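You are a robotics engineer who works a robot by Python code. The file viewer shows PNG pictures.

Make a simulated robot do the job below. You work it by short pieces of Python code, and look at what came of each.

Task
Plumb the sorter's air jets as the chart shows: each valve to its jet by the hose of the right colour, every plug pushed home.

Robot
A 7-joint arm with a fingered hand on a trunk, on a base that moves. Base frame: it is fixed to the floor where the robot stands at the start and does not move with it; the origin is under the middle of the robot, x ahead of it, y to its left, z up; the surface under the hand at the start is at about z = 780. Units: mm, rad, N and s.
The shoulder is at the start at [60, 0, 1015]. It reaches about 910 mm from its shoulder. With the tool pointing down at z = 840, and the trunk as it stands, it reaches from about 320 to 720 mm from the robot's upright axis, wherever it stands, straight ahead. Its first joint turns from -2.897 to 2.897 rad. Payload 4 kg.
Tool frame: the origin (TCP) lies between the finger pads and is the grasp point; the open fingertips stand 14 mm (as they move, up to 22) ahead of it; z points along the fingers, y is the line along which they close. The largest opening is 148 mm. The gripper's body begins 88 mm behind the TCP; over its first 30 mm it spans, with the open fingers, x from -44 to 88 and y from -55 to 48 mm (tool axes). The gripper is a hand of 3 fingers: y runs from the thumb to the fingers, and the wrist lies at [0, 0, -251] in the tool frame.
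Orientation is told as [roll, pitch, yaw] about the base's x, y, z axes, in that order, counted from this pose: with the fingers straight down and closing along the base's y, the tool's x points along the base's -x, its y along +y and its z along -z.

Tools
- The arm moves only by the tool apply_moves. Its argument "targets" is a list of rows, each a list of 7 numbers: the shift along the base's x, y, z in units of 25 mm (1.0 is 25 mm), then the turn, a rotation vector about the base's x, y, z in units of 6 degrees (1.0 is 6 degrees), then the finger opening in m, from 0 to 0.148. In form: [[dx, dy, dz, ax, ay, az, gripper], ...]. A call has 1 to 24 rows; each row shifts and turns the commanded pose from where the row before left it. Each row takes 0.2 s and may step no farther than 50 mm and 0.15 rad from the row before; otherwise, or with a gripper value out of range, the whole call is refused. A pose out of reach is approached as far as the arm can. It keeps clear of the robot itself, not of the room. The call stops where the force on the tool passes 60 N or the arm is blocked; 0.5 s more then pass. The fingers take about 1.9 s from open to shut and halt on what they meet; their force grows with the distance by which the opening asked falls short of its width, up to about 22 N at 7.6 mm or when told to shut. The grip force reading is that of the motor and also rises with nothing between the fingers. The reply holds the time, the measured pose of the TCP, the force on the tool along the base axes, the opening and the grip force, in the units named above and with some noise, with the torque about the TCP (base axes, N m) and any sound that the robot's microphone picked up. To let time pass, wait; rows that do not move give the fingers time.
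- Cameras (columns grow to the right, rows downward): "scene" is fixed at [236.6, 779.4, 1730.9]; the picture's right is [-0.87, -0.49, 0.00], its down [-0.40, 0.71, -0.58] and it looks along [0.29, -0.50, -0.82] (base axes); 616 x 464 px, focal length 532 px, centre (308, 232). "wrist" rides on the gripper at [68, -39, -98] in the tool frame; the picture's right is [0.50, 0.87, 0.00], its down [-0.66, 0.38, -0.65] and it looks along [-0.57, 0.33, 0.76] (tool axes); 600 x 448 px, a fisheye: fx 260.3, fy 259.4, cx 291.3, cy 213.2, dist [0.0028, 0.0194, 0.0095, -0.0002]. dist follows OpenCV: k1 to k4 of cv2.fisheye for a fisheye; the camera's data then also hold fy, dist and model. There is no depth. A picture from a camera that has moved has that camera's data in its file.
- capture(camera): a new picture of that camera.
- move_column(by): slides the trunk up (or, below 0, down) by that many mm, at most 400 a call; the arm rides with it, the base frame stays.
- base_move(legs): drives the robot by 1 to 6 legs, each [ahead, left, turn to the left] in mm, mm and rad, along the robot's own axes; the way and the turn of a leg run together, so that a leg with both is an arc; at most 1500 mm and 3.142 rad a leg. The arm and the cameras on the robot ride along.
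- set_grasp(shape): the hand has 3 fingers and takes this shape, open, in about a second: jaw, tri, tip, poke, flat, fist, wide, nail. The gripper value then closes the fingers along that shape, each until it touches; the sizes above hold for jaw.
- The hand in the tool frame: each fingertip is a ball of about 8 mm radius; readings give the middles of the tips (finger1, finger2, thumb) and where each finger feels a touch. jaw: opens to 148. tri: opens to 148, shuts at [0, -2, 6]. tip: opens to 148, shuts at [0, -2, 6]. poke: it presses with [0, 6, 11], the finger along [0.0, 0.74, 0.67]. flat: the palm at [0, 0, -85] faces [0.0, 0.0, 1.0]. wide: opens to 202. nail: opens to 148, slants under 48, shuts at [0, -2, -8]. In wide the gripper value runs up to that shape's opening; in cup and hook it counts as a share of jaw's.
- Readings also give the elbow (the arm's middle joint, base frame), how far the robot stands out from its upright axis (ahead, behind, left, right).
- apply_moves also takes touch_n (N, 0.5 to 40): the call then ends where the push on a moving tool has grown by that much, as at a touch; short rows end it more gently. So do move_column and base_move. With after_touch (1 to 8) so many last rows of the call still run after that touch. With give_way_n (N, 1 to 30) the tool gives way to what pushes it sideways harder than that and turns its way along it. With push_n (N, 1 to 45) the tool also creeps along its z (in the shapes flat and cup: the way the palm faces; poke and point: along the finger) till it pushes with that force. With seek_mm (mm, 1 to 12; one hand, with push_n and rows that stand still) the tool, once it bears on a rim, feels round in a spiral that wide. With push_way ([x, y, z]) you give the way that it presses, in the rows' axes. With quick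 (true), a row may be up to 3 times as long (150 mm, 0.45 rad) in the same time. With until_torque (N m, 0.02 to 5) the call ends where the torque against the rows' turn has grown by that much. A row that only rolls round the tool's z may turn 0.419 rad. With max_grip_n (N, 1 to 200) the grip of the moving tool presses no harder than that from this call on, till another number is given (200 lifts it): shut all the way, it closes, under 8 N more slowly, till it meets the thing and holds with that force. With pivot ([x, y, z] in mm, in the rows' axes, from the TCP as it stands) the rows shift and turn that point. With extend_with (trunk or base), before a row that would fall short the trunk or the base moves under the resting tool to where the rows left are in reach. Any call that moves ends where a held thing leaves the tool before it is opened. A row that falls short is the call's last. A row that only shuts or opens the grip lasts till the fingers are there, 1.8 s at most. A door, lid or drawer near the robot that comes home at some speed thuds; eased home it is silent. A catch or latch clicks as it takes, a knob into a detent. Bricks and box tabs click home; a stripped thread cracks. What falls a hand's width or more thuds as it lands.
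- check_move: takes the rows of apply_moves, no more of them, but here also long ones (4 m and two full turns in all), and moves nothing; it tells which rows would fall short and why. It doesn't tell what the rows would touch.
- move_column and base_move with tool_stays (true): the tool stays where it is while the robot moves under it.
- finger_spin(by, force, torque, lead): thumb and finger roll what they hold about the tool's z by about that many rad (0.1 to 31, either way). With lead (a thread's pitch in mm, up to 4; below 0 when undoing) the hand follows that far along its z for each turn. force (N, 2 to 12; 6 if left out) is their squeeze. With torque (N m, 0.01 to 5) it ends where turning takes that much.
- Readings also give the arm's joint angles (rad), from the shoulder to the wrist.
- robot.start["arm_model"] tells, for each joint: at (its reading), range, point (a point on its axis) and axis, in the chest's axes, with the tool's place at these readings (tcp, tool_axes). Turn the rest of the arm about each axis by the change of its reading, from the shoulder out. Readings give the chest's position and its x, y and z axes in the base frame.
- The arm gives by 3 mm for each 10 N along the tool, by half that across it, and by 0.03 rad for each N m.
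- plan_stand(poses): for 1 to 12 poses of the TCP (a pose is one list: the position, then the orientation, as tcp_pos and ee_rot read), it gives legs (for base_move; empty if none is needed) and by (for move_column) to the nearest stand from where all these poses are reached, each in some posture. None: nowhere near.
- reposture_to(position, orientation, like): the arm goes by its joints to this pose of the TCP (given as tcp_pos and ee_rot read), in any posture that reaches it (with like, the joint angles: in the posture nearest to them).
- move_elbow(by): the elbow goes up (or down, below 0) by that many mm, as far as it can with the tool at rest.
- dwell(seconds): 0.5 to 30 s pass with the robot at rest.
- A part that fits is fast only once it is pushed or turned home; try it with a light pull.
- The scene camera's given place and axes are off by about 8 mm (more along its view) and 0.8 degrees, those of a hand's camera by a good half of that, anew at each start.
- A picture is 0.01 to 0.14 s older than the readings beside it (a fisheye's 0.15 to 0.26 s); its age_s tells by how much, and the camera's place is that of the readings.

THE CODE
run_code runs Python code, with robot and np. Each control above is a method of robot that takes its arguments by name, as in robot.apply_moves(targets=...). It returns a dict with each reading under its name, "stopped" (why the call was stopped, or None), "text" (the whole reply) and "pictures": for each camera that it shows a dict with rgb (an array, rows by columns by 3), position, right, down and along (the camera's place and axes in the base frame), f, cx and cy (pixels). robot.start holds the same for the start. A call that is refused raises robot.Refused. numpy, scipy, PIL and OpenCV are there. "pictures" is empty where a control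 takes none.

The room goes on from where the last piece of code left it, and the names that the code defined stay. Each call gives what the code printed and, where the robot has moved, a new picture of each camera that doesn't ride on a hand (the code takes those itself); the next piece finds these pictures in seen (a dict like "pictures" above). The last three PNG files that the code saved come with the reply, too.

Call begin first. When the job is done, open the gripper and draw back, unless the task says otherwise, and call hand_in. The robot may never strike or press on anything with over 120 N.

Request:
begin()

```text
The code runs in /workdir/runs/start0.
clock: 0.0
tcp_pos: [365.5, 89.9, 1105.5]
ee_rot: [0.001, 0.002, 0.0]
wrist_force: [0.0, -0.3, -0.3]
wrist_torque: [-0.01, -0.02, 0.0]
opening: 148.1
grasp_force: 0.1
shape: jaw
fingertips: [[70.5, 41.1, 5.5], [-71.2, 40.8, 5.8], [0.3, -82.0, 5.7]]
joint angles: [-0.562, -0.133, -0.241, 1.803, -0.031, 1.468, -1.244]
elbow: [55.8, -12.1, 1353.1]
trunk travel left (down, up): [-450.0, 140.0]
robot x, y, heading: [4.8, -0.6, 0.001]
stands out: [448.0, 285.0, 329.0, 261.0]
chest position: [0.3, 1.0, 1015.1]
chest axes: [[1.0, 0.0, 0.0], [0.0, 1.0, -0.0001], [0.0, 0.0001, 1.0]]
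at 0 s; pictures: scene
```

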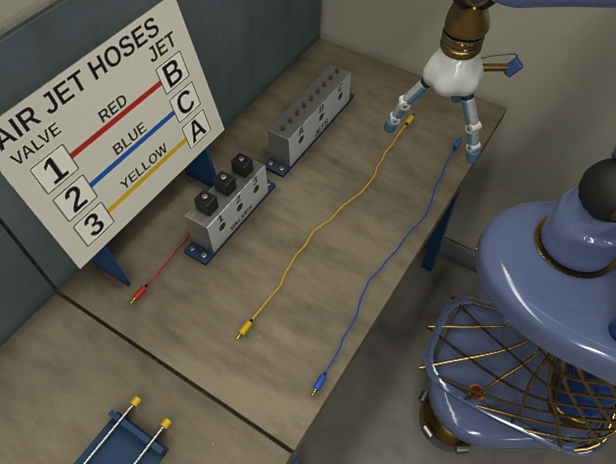

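```python
import numpy as np, cv2, json
from PIL import Image
print(robot.start.keys())
print(json.dumps({k:v for k,v in robot.start.items() if k not in('pictures',)},default=str)[:4000])
for k,p in robot.start['pictures'].items():
    print(k,{a:b for a,b in p.items() if a!='rgb'})
r=robot.capture(camera='scene'); s=r['pictures']['scene']
Image.fromarray(s['rgb']).resize((616*3,464*3),Image.LANCZOS).save('scene.png')
r=robot.capture(camera='wrist'); w=r['pictures']['wrist']
print({a:b for a,b in w.items() if a!='rgb'})
Image.fromarray(w['rgb']).resize((1200,896),Image.LANCZOS).save('wrist.png')
print(r['text'])
```

```text
dict_keys(['stopped', 'text', 'clock', 'tcp_pos', 'ee_rot', 'wrist_force', 'wrist_torque', 'opening', 'grasp_force', 'shape', 'fingertips', 'joint angles', 'elbow', 'trunk travel left (down, up)', 'robot x, y, heading', 'stands out', 'chest position', 'chest axes', 'pictures', 'arm_model'])
{"stopped": null, "text": "clock: 0.0\ntcp_pos: [365.5, 89.9, 1105.5]\nee_rot: [0.001, 0.002, 0.0]\nwrist_force: [0.0, -0.3, -0.3]\nwrist_torque: [-0.01, -0.02, 0.0]\nopening: 148.1\ngrasp_force: 0.1\nshape: jaw\nfingertips: [[70.5, 41.1, 5.5], [-71.2, 40.8, 5.8], [0.3, -82.0, 5.7]]\njoint angles: [-0.562, -0.133, -0.241, 1.803, -0.031, 1.468, -1.244]\nelbow: [55.8, -12.1, 1353.1]\ntrunk travel left (down, up): [-450.0, 140.0]\nrobot x, y, heading: [4.8, -0.6, 0.001]\nstands out: [448.0, 285.0, 329.0, 261.0]\nchest position: [0.3, 1.0, 1015.1]\nchest axes: [[1.0, 0.0, 0.0], [0.0, 1.0, -0.0001], [0.0, 0.0001, 1.0]]", "clock": 0.0, "tcp_pos": [365.5, 89.9, 1105.5], "ee_rot": [0.001, 0.002, 0.0], "wrist_force": [0.0, -0.3, -0.3], "wrist_torque": [-0.01, -0.02, 0.0], "opening": 148.1, "grasp_force": 0.1, "shape": "jaw", "fingertips": [[70.5, 41.1, 5.5], [-71.2, 40.8,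 5.8], [0.3, -82.0, 5.7]], "joint angles": [-0.562, -0.133, -0.241, 1.803, -0.031, 1.468, -1.244], "elbow": [55.8, -12.1, 1353.1], "trunk travel left (down, up)": [-450.0, 140.0], "robot x, y, heading": [4.8, -0.6, 0.001], "stands out": [448.0, 285.0, 329.0, 261.0], "chest position": [0.3, 1.0, 1015.1], "chest axes": [[1.0, 0.0, 0.0], [0.0, 1.0, -0.0001], [0.0, 0.0001, 1.0]], "arm_model": {"at": [-0.56217, -0.13299, -0.24033, 1.80293, -0.03194, 1.468, -1.24355], "range": [[-2.86234, 2.86234], [-1.46608, 2.05949], [-2.56563, 2.56563], [0.03491, 2.56563], [-2.86234, 2.86234], [-2.00713, 2.00713], [-3.00197, 3.00197]], "point": [[60.0, -0.1, -161.7], [60.0, -0.1, 0.2], [48.7, -7.2, 100.3], [56.6, -12.5, 338.5], [158.0, 20.6, 364.2], [365.1, 90.9, 341.7], [365.1, 90.9, 271.7]], "axis": [[0.0, 0.0001, -1.0], [-0.533, 0.8461, 0.0001], [-0.1123, -0.0708, 0.9912], [-0.318, 0.9475, 0.0317], [0.942, 0.3196, -0.1025], [-0.3213, 0.947, -0.0001], [0.0001, -0.0001, -1.0]], "slides": [false, false, false, false, false, false, false], "tcp": [365.2, 90.9, 91.0], "tool_axes": [[-1.0, 0.0001, -0.0001], [0.0001, 1.0, -0.0001], [0.0001, -0.0001, -1.0]]}}
scene {'position': array([ 236.6,  779.4, 1730.9]), 'right': array([-0.8703, -0.4926,  0.    ]), 'down': array([-0.4015,  0.7094, -0.5793]), 'along': array([ 0.2854, -0.5042, -0.8151]), 'f': 531.5, 'cx': 308.0, 'cy': 232.0, 'age_s': 0.125}
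wrist {'position': array([ 296.4,   51.5, 1202.4]), 'right': array([-0.4983,  0.867 , -0.0011]), 'down': array([0.6552, 0.3774, 0.6544]), 'along': array([ 0.5679,  0.3255, -0.756 ]), 'f': 260.3, 'cx': 291.3, 'cy': 213.2, 'fy': 259.4, 'dist': array([ 0.0028,  0.0194,  0.0095, -0.0002]), 'model': 'fisheye', 'age_s': 0.189}
{'position': array([ 296.4,   51.5, 1202.4]), 'right': array([-0.4983,  0.867 , -0.0011]), 'down': array([0.6552, 0.3774, 0.6544]), 'along': array([ 0.5679,  0.3255, -0.756 ]), 'f': 260.3, 'cx': 291.3, 'cy': 213.2, 'fy': 259.4, 'dist': array([ 0.0028,  0.0194,  0.0095, -0.0002]), 'model': 'fisheye', 'age_s': 0.189}
taken
at 0 s; pictures: scene.png, wrist.png
```

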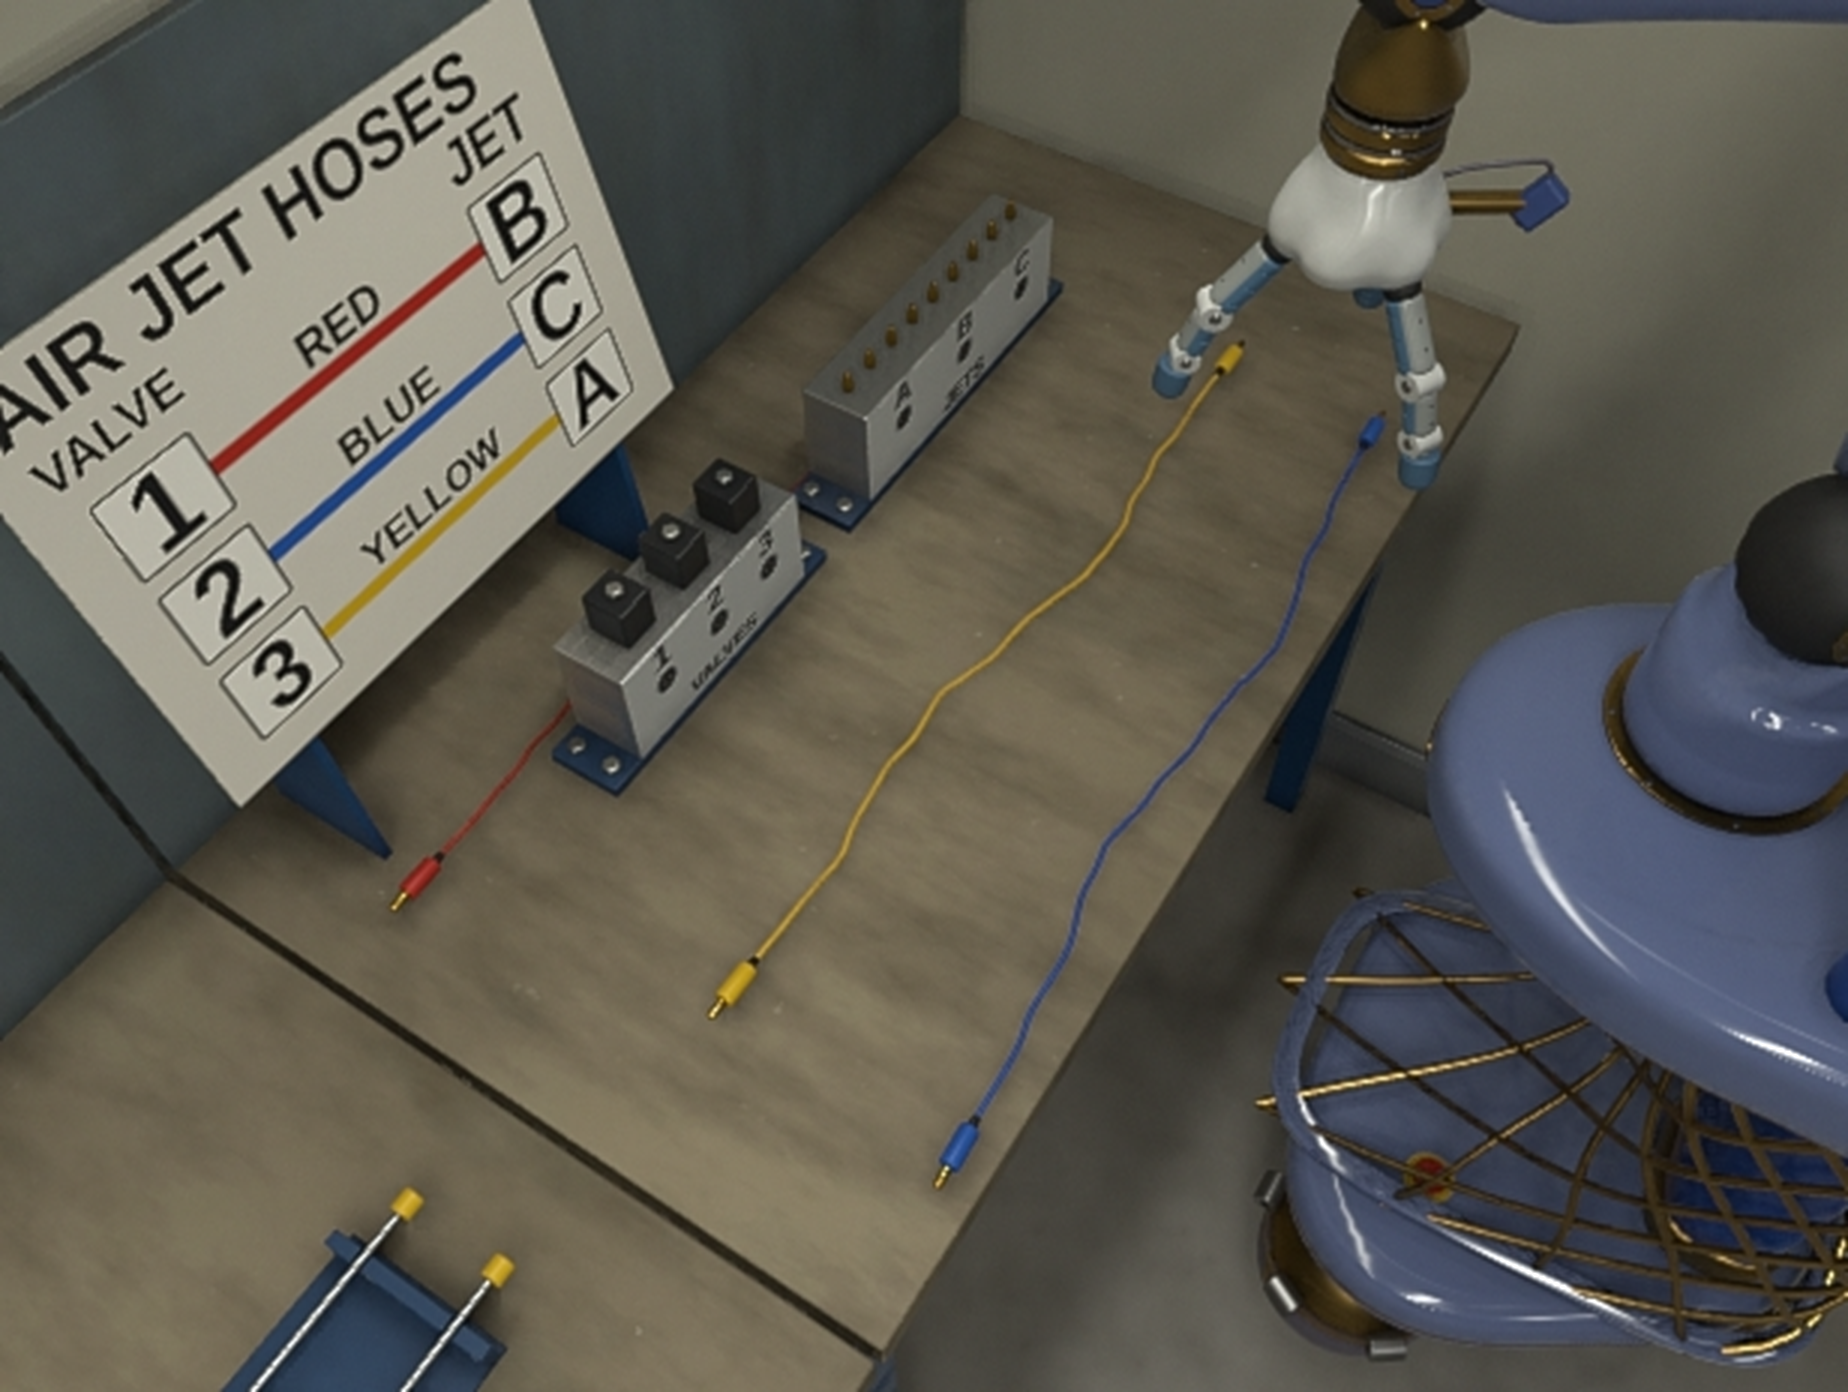

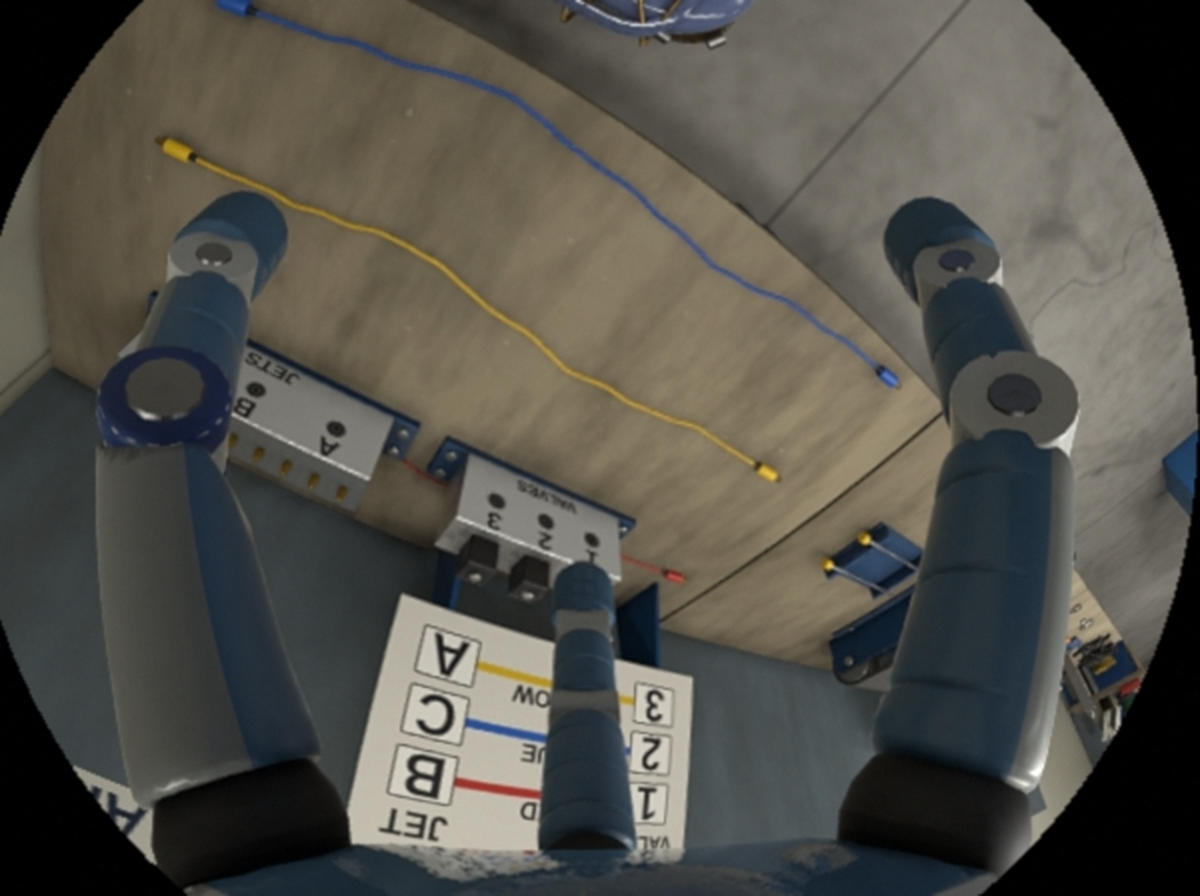

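```python
from scipy.spatial.transform import Rotation as Rot
from scipy.optimize import least_squares
np.set_printoptions(precision=1,suppress=True,linewidth=150)
def ray(p,u,v):
    if p.get('model')=='fisheye':
        x=(u-p['cx'])/p['f']; y=(v-p['cy'])/p['fy']; td=np.hypot(x,y); k=p['dist']; t=td
        for _ in range(20):
            f=t*(1+k[0]*t**2+k[1]*t**4+k[2]*t**6+k[3]*t**8)-td
            t-=f/(1+3*k[0]*t**2+5*k[1]*t**4+7*k[2]*t**6+9*k[3]*t**8)
        s=np.sin(t)/max(td,1e-9)
        d=p['right']*x*s+p['down']*y*s+p['along']*np.cos(t)
    else:
        d=p['right']*(u-p['cx'])/p['f']+p['down']*(v-p['cy'])/p['f']+p['along']
    return d/np.linalg.norm(d)
def proj(p,X):
    d=np.asarray(X,float)-p['position']; x=d@p['right'];y=d@p['down'];z=d@p['along']
    if p.get('model')=='fisheye':
        r=np.hypot(x,y); t=np.arctan2(r,z);k=p['dist']
        td=t*(1+k[0]*t**2+k[1]*t**4+k[2]*t**6+k[3]*t**8)
        return np.stack([p['cx']+p['f']*td*x/np.maximum(r,1e-9),p['cy']+p['fy']*td*y/np.maximum(r,1e-9)],-1)
    return np.stack([p['cx']+p['f']*x/z,p['cy']+p['f']*y/z],-1)
def onplane(p,u,v,val,ax=2):
    d=ray(p,u,v); return p['position']+d*(val-p['position'][ax])/d[ax]
def tri(obs):
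    A=np.zeros((3,3));b=np.zeros(3)
    for p,u,v in obs:
        d=ray(p,u,v);M=np.eye(3)-np.outer(d,d);A+=M;b+=M@p['position']
    X=np.linalg.solve(A,b)
    return X,[proj(p,X)-[u,v] for p,u,v in obs]
s0,w0=s,w
def S(u,v,k=3): return ((u+.5)/k-.5,(v+.5)/k-.5)
pts={'v1':((667,680),(592,540)),'v2':((718,621),(546,521)),'v3':((768,567),(497,501)),'A':((903,417),(336,429)),'B':((964,350),(256,390)),
'yL':((736,984),(766,471)),'bL':((960,1147),(887,376)),'rL':((420,878),(675,576)),'yR':((1229,358),(177,150)),'bR':((1371,432),(234,5))}
for k,(a,b) in pts.items():
    print(k,*tri([(s0,*S(*a)),(w0,*S(*b,2))]), onplane(s0,*S(*a),787),onplane(w0,*S(*b,2),787))
for k,a in dict(c1=(1518,325),c2=(962,118),c3=(878,1355),c4=(175,878),st1=(388,856),vb1=(618,795),vb2=(553,755),vb3=(826,555),jb1=(850,530),jb2=(1063,287)).items():
    print(k,onplane(s0,*S(*a),780))
```

```text
v1 [712.  302.8 840.3] [array([-0.3, -0.6]), array([ 0.4, -0.4])] [738.9 275.2 787. ] [775.2 339.8 787. ]
v2 [710.3 241.8 838.4] [array([-0.1, -0.3]), array([ 0.2, -0.1])] [737.  211.2 787. ] [769.6 268.6 787. ]
v3 [707.4 181.2 837.5] [array([-0.2, -0.4]), array([ 0.3, -0.3])] [733.  148.1 787. ] [765.8 199.  787. ]
A [701.3  -5.6 832.1] [array([-0.1, -0.6]), array([ 0.5, -0.4])] [723.4 -43.6 787. ] [752.5 -13.3 787. ]
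B [ 698.3 -100.8  828.7] [array([-0.1, -0.8]), array([ 0.7, -0.5])] [ 718.1 -139.3  787. ] [ 745.7 -119.4  787. ]
yL [560.1 453.4 788.2] [array([0.3, 0.2]), array([-0.2,  0.3])] [561.3 452.8 787. ] [560.  454.5 787. ]
bL [381.4 477.  790.3] [array([1. , 0.7]), array([-0.6,  0.8])] [384.2 475.8 787. ] [379.7 480.2 787. ]
rL [790.2 492.1 788.3] [array([-0.5, -0.8]), array([ 0.4, -0.4])] [788.9 492.6 787. ] [794.3 493.9 787. ]
yR [ 524.8 -279.3  750.5] [array([0.3, 0.8]), array([-0.9,  0.8])] [ 516.  -242.3  787. ] [ 504.2 -250.7  787. ]
bR [ 375.6 -238.4  766.6] [array([2.3, 1.3]), array([-1.6,  3.7])] [ 379.3 -218.4  787. ] [ 365.4 -223.8  787. ]
c1 [ 314.1 -413.4  780. ]
c2 [ 882.9 -436.4  780. ]
c3 [367.7 601.8 780. ]
c4 [937.4 572.2 780. ]
st1 [823.2 487.9 780. ]
vb1 [715.3 370.6 780. ]
vb2 [775.5 366.1 780. ]
vb3 [703.9 110.9 780. ]
jb1 [700.9  79.4 780. ]
jb2 [ 683.9 -261.6  780. ]
at 0 s; pictures: none, as the robot has not moved
```

```python
R0=np.diag([-1.,1,-1])
def Rof(e): return Rot.from_euler('xyz',e).as_matrix()@R0
def eof(R): return Rot.from_matrix(R@R0.T).as_euler('xyz')
def RR(roll=0,pitch=0,yaw=0): return Rof(np.radians([roll,pitch,yaw]))
st={'r':robot.start,'g':0.148}
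def upd(r):
    st['r']=r; return r
def pose():
    r=st['r']; return np.array(r['tcp_pos'],float),Rof(r['ee_rot'])
def brief(r=None):
    r=r or st['r']
    print('t',r['clock'],'p',r['tcp_pos'],'e',np.degrees(r['ee_rot']),'F',r['wrist_force'],'T',r['wrist_torque'],'op',r['opening'],'gf',r['grasp_force'],'stop',r['stopped'])
def rows_to(p0,Ra,p1,Rb,g,step=40,astep=0.12):
    dp=np.asarray(p1,float)-p0; rv=Rot.from_matrix(Rb@Ra.T).as_rotvec()
    n=int(max(1,np.ceil(np.linalg.norm(dp)/step),np.ceil(np.linalg.norm(rv)/astep)))
    return [list(dp/n/25)+list(np.degrees(rv)/n/6)+[g] for _ in range(n)]
def run(rows,**kw):
    for i in range(0,len(rows),24):
        r=upd(robot.apply_moves(targets=[[float(x) for x in row] for row in rows[i:i+24]],**kw))
        if r['stopped']: print('STOPPED',r['stopped']); break
    return r
def go(p=None,R=None,g=None,step=40,astep=0.12,quiet=False,**kw):
    p0,Ra=pose()
    if g is not None: st['g']=g
    r=run(rows_to(p0,Ra,p0 if p is None else p,Ra if R is None else R,st['g'],step,astep),**kw)
    if not quiet: brief(r)
    return r
def rel(d,step=40,g=None,**kw):
    if g is not None: st['g']=g
    r=run(rows_to(np.zeros(3),np.eye(3),d,np.eye(3),st['g'],step),**kw); brief(r); return r
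def grip(g,n=1,**kw):
    st['g']=g; r=run([[0,0,0,0,0,0,g]]*n,**kw); brief(r); print('  tips',r['fingertips']); return r
shots=[]
def cap(cam='wrist',save=None,k=2,wait=True):
    if wait: upd(robot.dwell(seconds=0.5))
    p=robot.capture(camera=cam)['pictures'][cam]
    p['tcp'],p['R']=pose(); p['tips']=np.array(st['r']['fingertips'])
    shots.append(p); p['id']=len(shots)-1
    if save: Image.fromarray(p['rgb']).resize((p['rgb'].shape[1]*k,p['rgb'].shape[0]*k),Image.LANCZOS).save(save)
    return p
for sh in ['jaw','tri','tip','nail']:
    upd(robot.set_grasp(shape=sh)); print(sh)
    for g in [0.06,0.03,0.014,0.0]:
        r=grip(g)
        if g==0.03 and sh in('jaw','nail'):
            a=cap('wrist');b=cap('scene',wait=False)
            im=np.hstack([cv2.resize(a['rgb'],(900,672),interpolation=cv2.INTER_CUBIC),cv2.resize(b['rgb'][20:188,380:548],(672,672),interpolation=cv2.INTER_CUBIC)])
            Image.fromarray(im).save(f'{sh}.png')
print(r['text'])
```

```text
jaw
t 3.0 p [365.5, 89.9, 1105.5] e [0.1 0.1 0. ] F [0.1, 0.1, 0.0] T [0.03, 0.0, 0.05] op 59.8 gf 0.1 stop None
  tips [[32.2, 18.0, 5.5], [-32.0, 18.1, 5.1], [-0.3, -38.9, 6.5]]
t 4.3 p [365.5, 89.9, 1105.5] e [0.1 0.1 0. ] F [-0.5, 0.3, 0.3] T [0.0, -0.02, -0.03] op 28.7 gf 0.1 stop None
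  tips [[17.6, 10.5, 5.4], [-16.7, 10.0, 5.0], [-0.2, -21.3, 4.3]]
t 6.2 p [365.5, 89.9, 1105.5] e [0.1 0.1 0. ] F [-0.5, 0.1, 0.1] T [-0.02, -0.01, -0.02] op 14.8 gf 0.1 stop None
  tips [[10.1, 5.7, 4.3], [-10.5, 6.3, 5.2], [0.2, -12.9, 4.7]]
t 7.3 p [365.5, 89.9, 1105.5] e [0.1 0.1 0. ] F [1.4, -0.7, -1.7] T [0.03, -0.03, 0.04] op 0.0 gf 22.0 stop None
  tips [[6.5, 3.8, 6.5], [-5.6, 4.7, 6.3], [0.0, -6.3, 6.2]]
tri
t 10.6 p [365.5, 89.9, 1105.5] e [0.1 0.1 0. ] F [0.2, 1.0, -0.3] T [-0.01, -0.01, 0.0] op 60.3 gf 0.0 stop None
  tips [[30.9, 18.0, 5.3], [-30.6, 17.9, 4.5], [-0.4, -40.1, 5.2]]
t 11.9 p [365.5, 89.9, 1105.5] e [0.1 0.1 0. ] F [-0.2, -0.4, 0.7] T [0.01, 0.0, 0.03] op 27.1 gf 0.0 stop None
  tips [[13.9, 8.3, 4.1], [-13.5, 8.5, 4.8], [0.2, -18.6, 5.7]]
t 13.3 p [365.5, 89.9, 1105.5] e [0.1 0.1 0. ] F [-0.2, -0.2, -0.5] T [0.0, 0.02, 0.0] op 14.8 gf 0.1 stop None
  tips [[10.3, 4.6, 3.8], [-9.6, 4.8, 4.4], [-0.4, -12.5, 5.1]]
t 14.4 p [365.5, 89.9, 1105.5] e [0.1 0.1 0. ] F [1.2, 0.1, -0.2] T [-0.02, 0.01, -0.02] op 0.1 gf 22.0 stop None
  tips [[5.6, 2.4, 6.0], [-4.4, 3.4, 6.1], [0.4, -5.7, 6.1]]
tip
t 17.8 p [365.5, 89.9, 1105.5] e [0.1 0.1 0. ] F [0.1, 0.1, 0.0] T [-0.04, 0.01, 0.0] op 58.0 gf 0.2 stop None
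  tips [[32.0, 19.6, 5.8], [-32.2, 19.1, 6.5], [-0.2, -38.1, 6.2]]
t 19.1 p [365.5, 89.9, 1105.5] e [0.1 0.1 0. ] F [-0.1, -0.6, 0.6] T [0.05, 0.0, -0.03] op 29.5 gf 0.1 stop None
  tips [[20.5, 11.2, 5.8], [-20.0, 10.8, 6.1], [-0.1, -22.8, 6.2]]
t 20.3 p [365.5, 89.9, 1105.5] e [0.1 0.1 0. ] F [-1.1, -0.8, 0.1] T [0.0, -0.04, 0.0] op 13.5 gf 0.0 stop None
  tips [[11.5, 5.3, 4.4], [-10.3, 6.3, 4.9], [0.3, -13.0, 5.0]]
t 21.4 p [365.5, 89.9, 1105.5] e [0.1 0.1 0. ] F [-0.3, -0.2, -0.3] T [0.04, 0.01, -0.03] op 0.2 gf 22.2 stop None
  tips [[5.7, 4.1, 4.6], [-6.5, 3.6, 4.6], [-0.4, -6.2, 4.9]]
nail
t 24.8 p [365.5, 89.9, 1105.5] e [0.1 0.1 0. ] F [-0.2, -0.8, -0.6] T [-0.01, 0.0, -0.01] op 58.3 gf 0.1 stop None
  tips [[29.2, 16.9, -2.6], [-30.4, 17.7, -2.0], [-0.7, -35.5, -0.9]]
t 26.1 p [365.5, 89.9, 1105.5] e [0.1 0.1 0. ] F [0.6, 0.0, 0.1] T [0.03, -0.03, -0.01] op 30.3 gf 0.1 stop None
  tips [[18.6, 10.7, -7.3], [-19.3, 10.5, -9.4], [-0.4, -24.3, -8.0]]
t 27.8 p [365.5, 89.9, 1105.5] e [0.1 0.1 0. ] F [0.3, 0.4, 0.2] T [0.02, -0.01, 0.01] op 12.5 gf 0.0 stop None
  tips [[9.5, 4.9, -11.2], [-8.6, 4.9, -11.2], [0.1, -13.4, -10.2]]
t 28.9 p [365.5, 89.9, 1105.5] e [0.1 0.1 0. ] F [0.5, 0.2, 0.5] T [0.0, 0.0, 0.0] op 0.0 gf 22.2 stop None
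  tips [[5.5, 1.8, -8.2], [-5.2, 2.6, -8.1], [-0.5, -5.5, -8.7]]
clock: 28.9
tcp_pos: [365.5, 89.9, 1105.5]
ee_rot: [0.001, 0.002, 0.0]
wrist_force: [0.5, 0.2, 0.5]
mean force: [0.05, -0.01, 0.04]
wrist_torque: [0.0, 0.0, 0.0]
opening: 0.0
grasp_force: 22.2
shape: nail
fingertips: [[5.5, 1.8, -8.2], [-5.2, 2.6, -8.1], [-0.5, -5.5, -8.7]]
joint angles: [-0.562, -0.133, -0.241, 1.803, -0.031, 1.468, -1.244]
elbow: [55.8, -12.1, 1353.1]
joints allow a turn about the tool's z of: [4.189, -1.745]
trunk travel left (down, up): [-450.0, 140.0]
robot x, y, heading: [4.8, -0.6, 0.001]
stands out: [423.0, 285.0, 329.0, 261.0]
chest position: [0.3, 1.0, 1015.1]
chest axes: [[1.0, 0.0, 0.0], [0.0, 1.0, -0.0001], [0.0, 0.0001, 1.0]]
at 29 s; pictures: scene, jaw.png, nail.png
```

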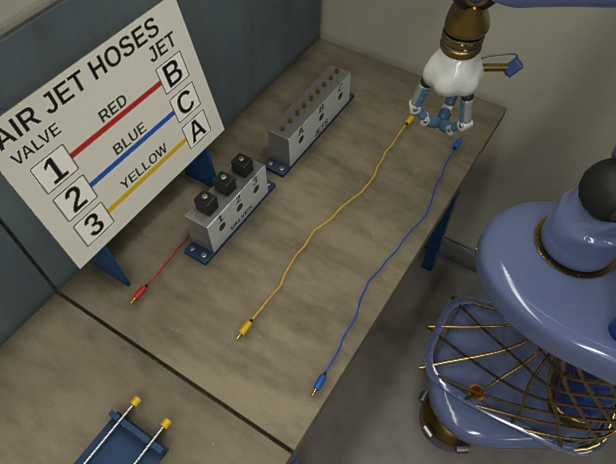

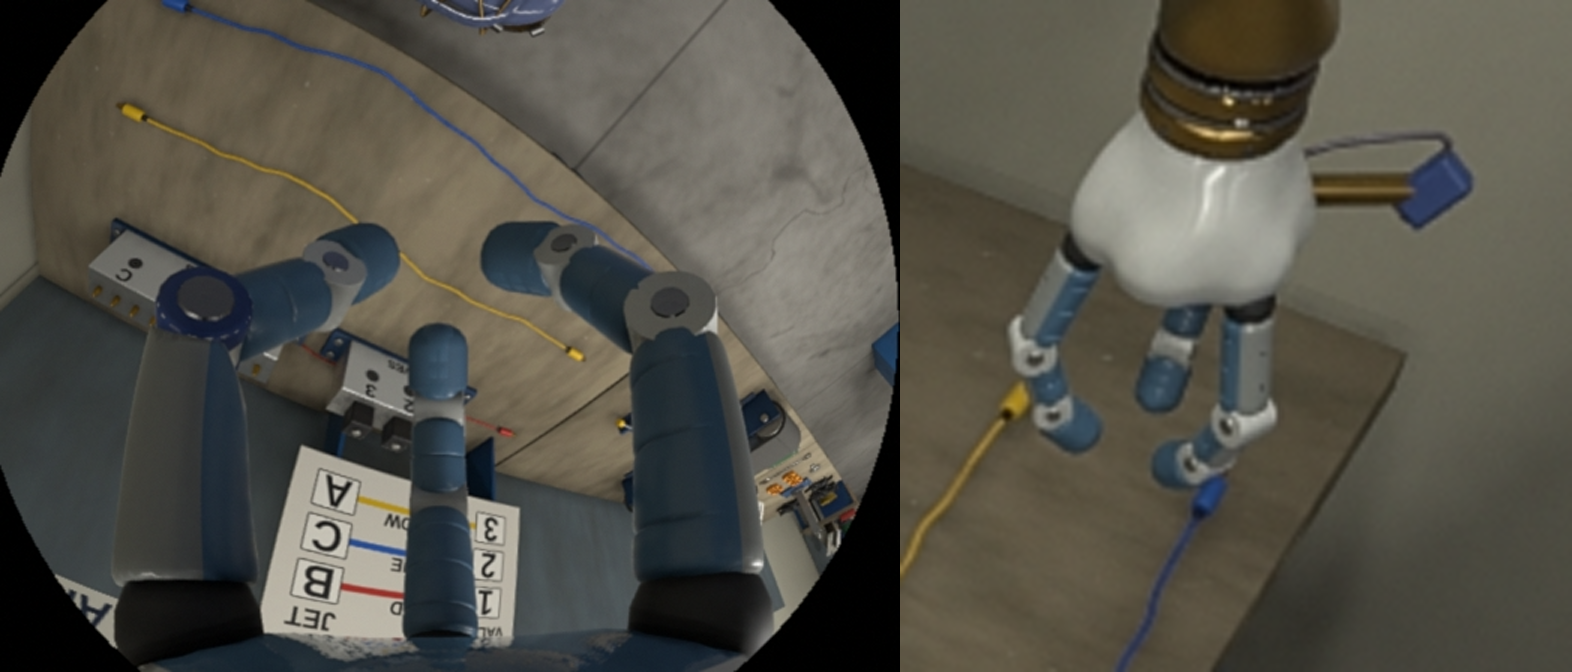

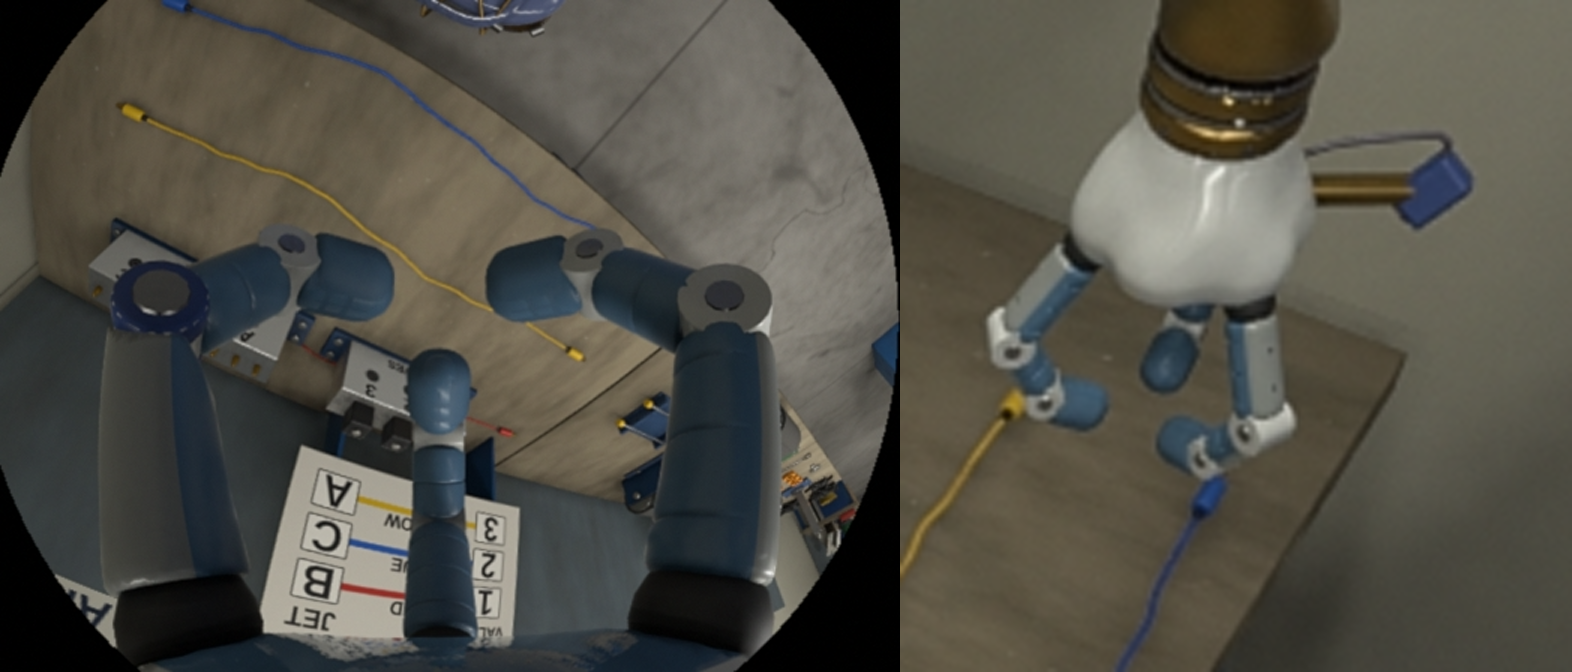

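```python
upd(robot.set_grasp(shape='jaw')); st['g']=0.148
print(tri([(s0,*S(673,385)),(w0,*S(402,595,2))]))
print(tri([(s0,*S(724,477)),(w0,*S(475,577,2))]))
print(tri([(s0,*S(848,375)),(w0,*S(341,497,2))]))
go([560,240,930],RR(0,-25,0)@Rot.from_euler('z',30,degrees=True).as_matrix())
a=cap(save='a.png')
go([560,-100,930])
b=cap(save='b.png')
print(a['id'],b['id'],st['r']['joint angles'])
```

```text
(array([819. , 123.1, 920. ]), [array([-0.3, -1.4]), array([ 1. , -0.8])])
(array([737.2, 180. , 918.2]), [array([-0.4, -1.2]), array([ 0.9, -0.8])])
(array([730.7,  25.3, 888.2]), [array([-0.1, -0.5]), array([ 0.4, -0.3])])
t 32.1 p [557.9, 241.5, 930.7] e [ 13.1 -21.4 -32.7] F [-0.3, -0.1, -0.3] T [0.02, 0.0, -0.01] op 147.6 gf 0.0 stop None
t 34.9 p [561.6, -98.4, 929.3] e [ 13.3 -21.4 -32.5] F [1.2, -1.0, -0.5] T [0.0, 0.02, -0.04] op 147.6 gf 0.1 stop None
4 5 [0.155, 0.288, -0.106, 1.948, 0.288, 0.499, -1.522]
at 35 s; pictures: scene, a.png, b.png
```

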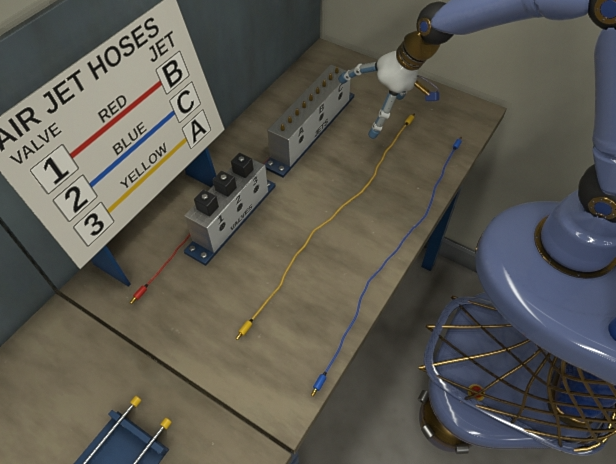

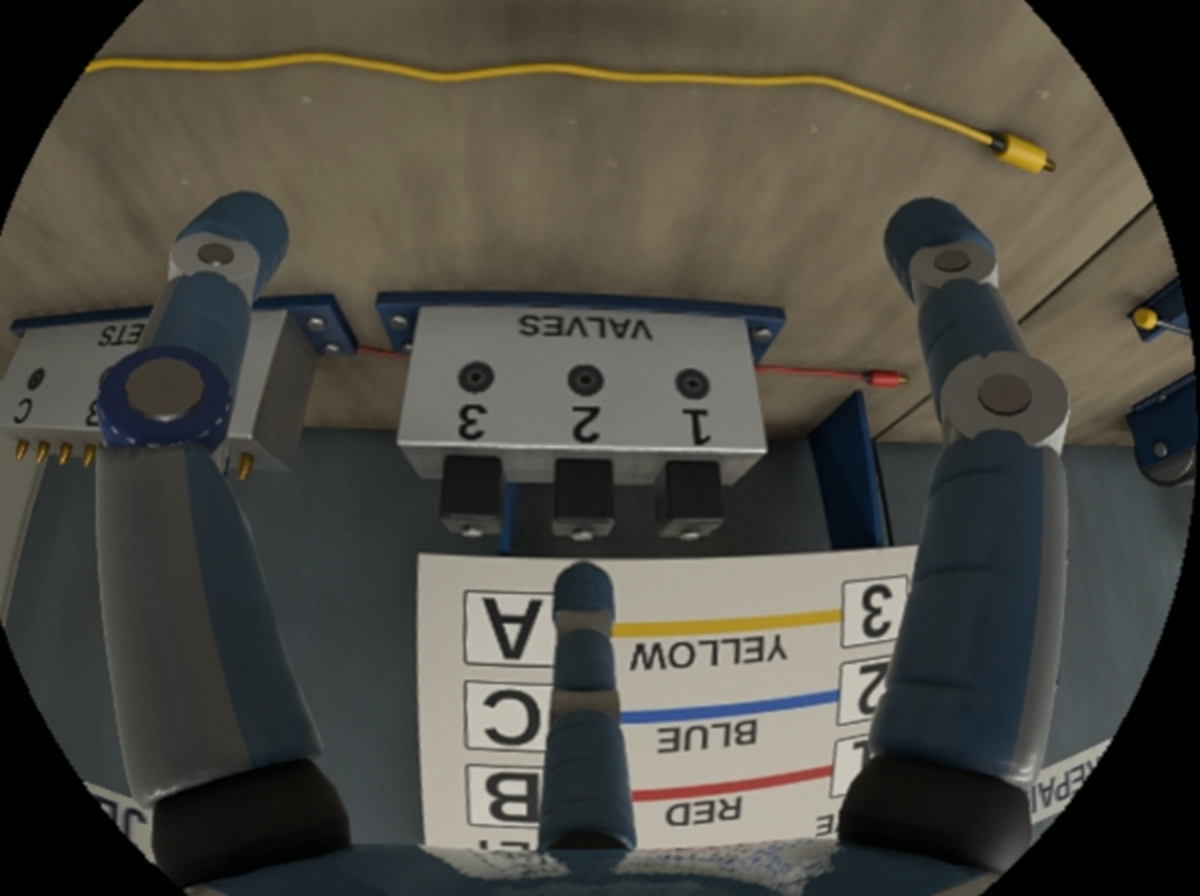

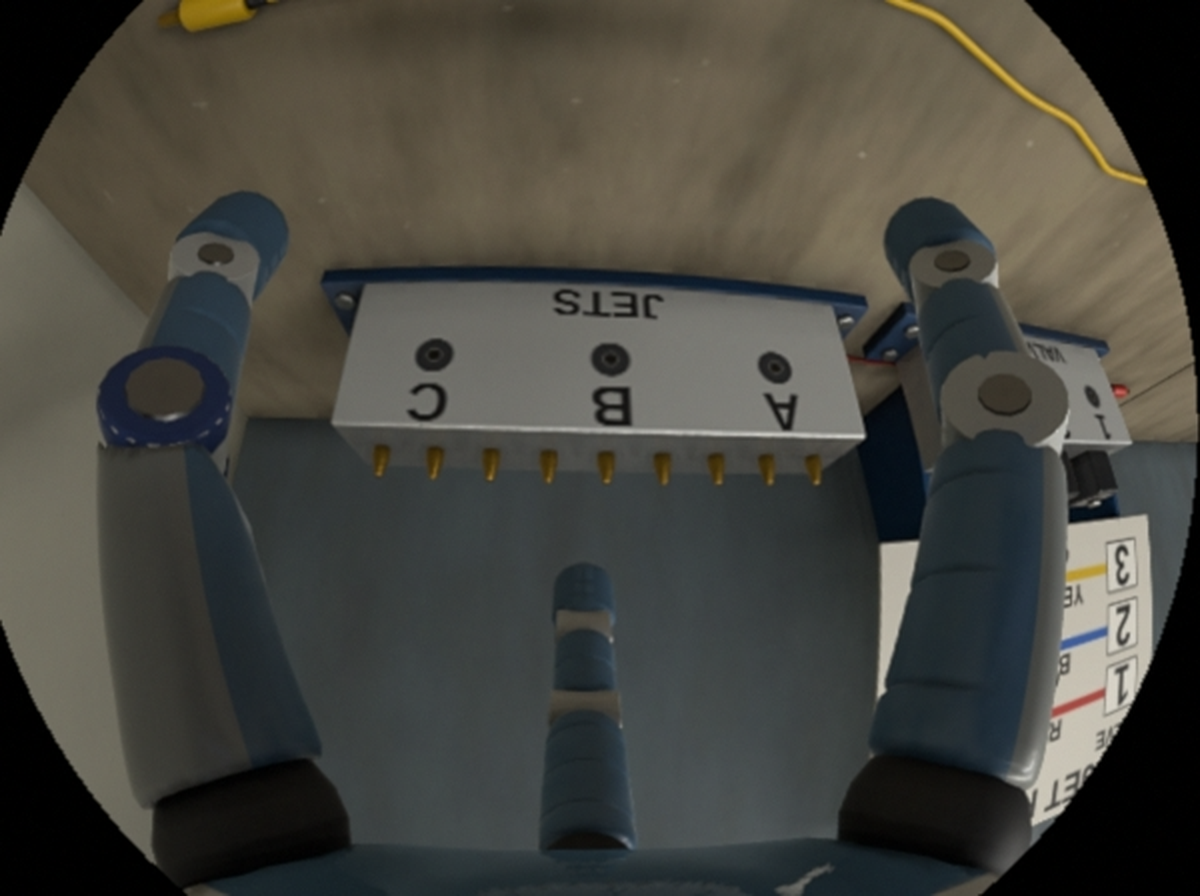

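```python
def Rz(d): return Rot.from_euler('z',d,degrees=True).as_matrix()
def Ry(d): return Rot.from_euler('y',d,degrees=True).as_matrix()
def Rx(d): return Rot.from_euler('x',d,degrees=True).as_matrix()
def TR(head=0,tilt=0,spin=0):
    # tool z tilted by `tilt` toward horizontal heading `head`; spin about tool z
    return Rz(head)@Ry(-tilt)@R0@Rz(spin)
views=[([610,-160,910],TR(0,25,30)),([600,-30,900],TR(-20,35,30)),([600,-100,900],TR(25,30,30)),([610,-60,950],TR(0,0,0)),([600,-60,930],TR(0,10,70)),
([610,100,930],TR(0,15,30)),([610,190,905],TR(15,30,30)),([600,290,905],TR(-15,30,30)),([600,240,950],TR(0,0,0)),([600,240,930],TR(0,10,70))]
cal=[4,5]
for p,R in views:
    go(p,R); cal.append(cap()['id'])
ims=[shots[i]['rgb'] for i in cal]
Image.fromarray(np.vstack([np.hstack(ims[i*3:i*3+3]) for i in range(4)])).save('m.png')
```

```text
t 36.5 p [608.7, -159.2, 906.7] e [ 13.  -21.4 -32.3] F [-0.2, 0.2, 0.8] T [0.01, 0.01, -0.02] op 147.6 gf 0.0 stop None
t 38.2 p [602.4, -30.2, 903.3] e [ 19.7 -29.9 -55.6] F [-0.1, -0.6, 0.1] T [0.0, -0.02, -0.01] op 147.6 gf 0.0 stop None
t 40.5 p [597.1, -101.7, 898.2] e [ 16.2 -25.3  -8.6] F [0.1, 0.0, -0.3] T [-0.01, 0.0, -0.02] op 147.6 gf 0.0 stop None
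t 42.5 p [611.3, -60.0, 948.9] e [-0.1  0.   0.3] F [-0.2, 0.5, 0.0] T [0.0, 0.01, 0.0] op 147.6 gf 0.1 stop None
t 45.5 p [600.4, -61.2, 930.8] e [  9.1  -3.5 -70.1] F [0.1, -0.3, 0.4] T [-0.01, 0.01, -0.01] op 147.6 gf 0.1 stop None
t 47.6 p [610.8, 99.4, 930.9] e [  7.7 -12.9 -30.9] F [-0.7, -0.3, -0.6] T [-0.01, -0.02, 0.0] op 147.6 gf 0.1 stop None
t 49.5 p [609.8, 190.6, 904.4] e [ 16.  -25.5 -18.6] F [0.3, 0.4, -0.1] T [0.0, -0.02, 0.06] op 147.6 gf 0.2 stop None
t 51.5 p [599.0, 289.3, 905.2] e [ 16.  -25.6 -48.8] F [-0.1, 0.4, -0.1] T [0.02, 0.0, 0.0] op 147.6 gf 0.2 stop None
t 54.0 p [601.3, 241.2, 950.1] e [ 0.   0.4 -0.1] F [-0.6, 1.2, 0.0] T [0.01, 0.03, -0.01] op 147.6 gf 0.1 stop None
t 57.1 p [599.0, 239.3, 932.0] e [  9.1  -3.7 -70.1] F [-0.4, 0.7, 0.7] T [0.03, 0.0, 0.01] op 147.6 gf 0.0 stop None
at 58 s; pictures: scene, m.png
```

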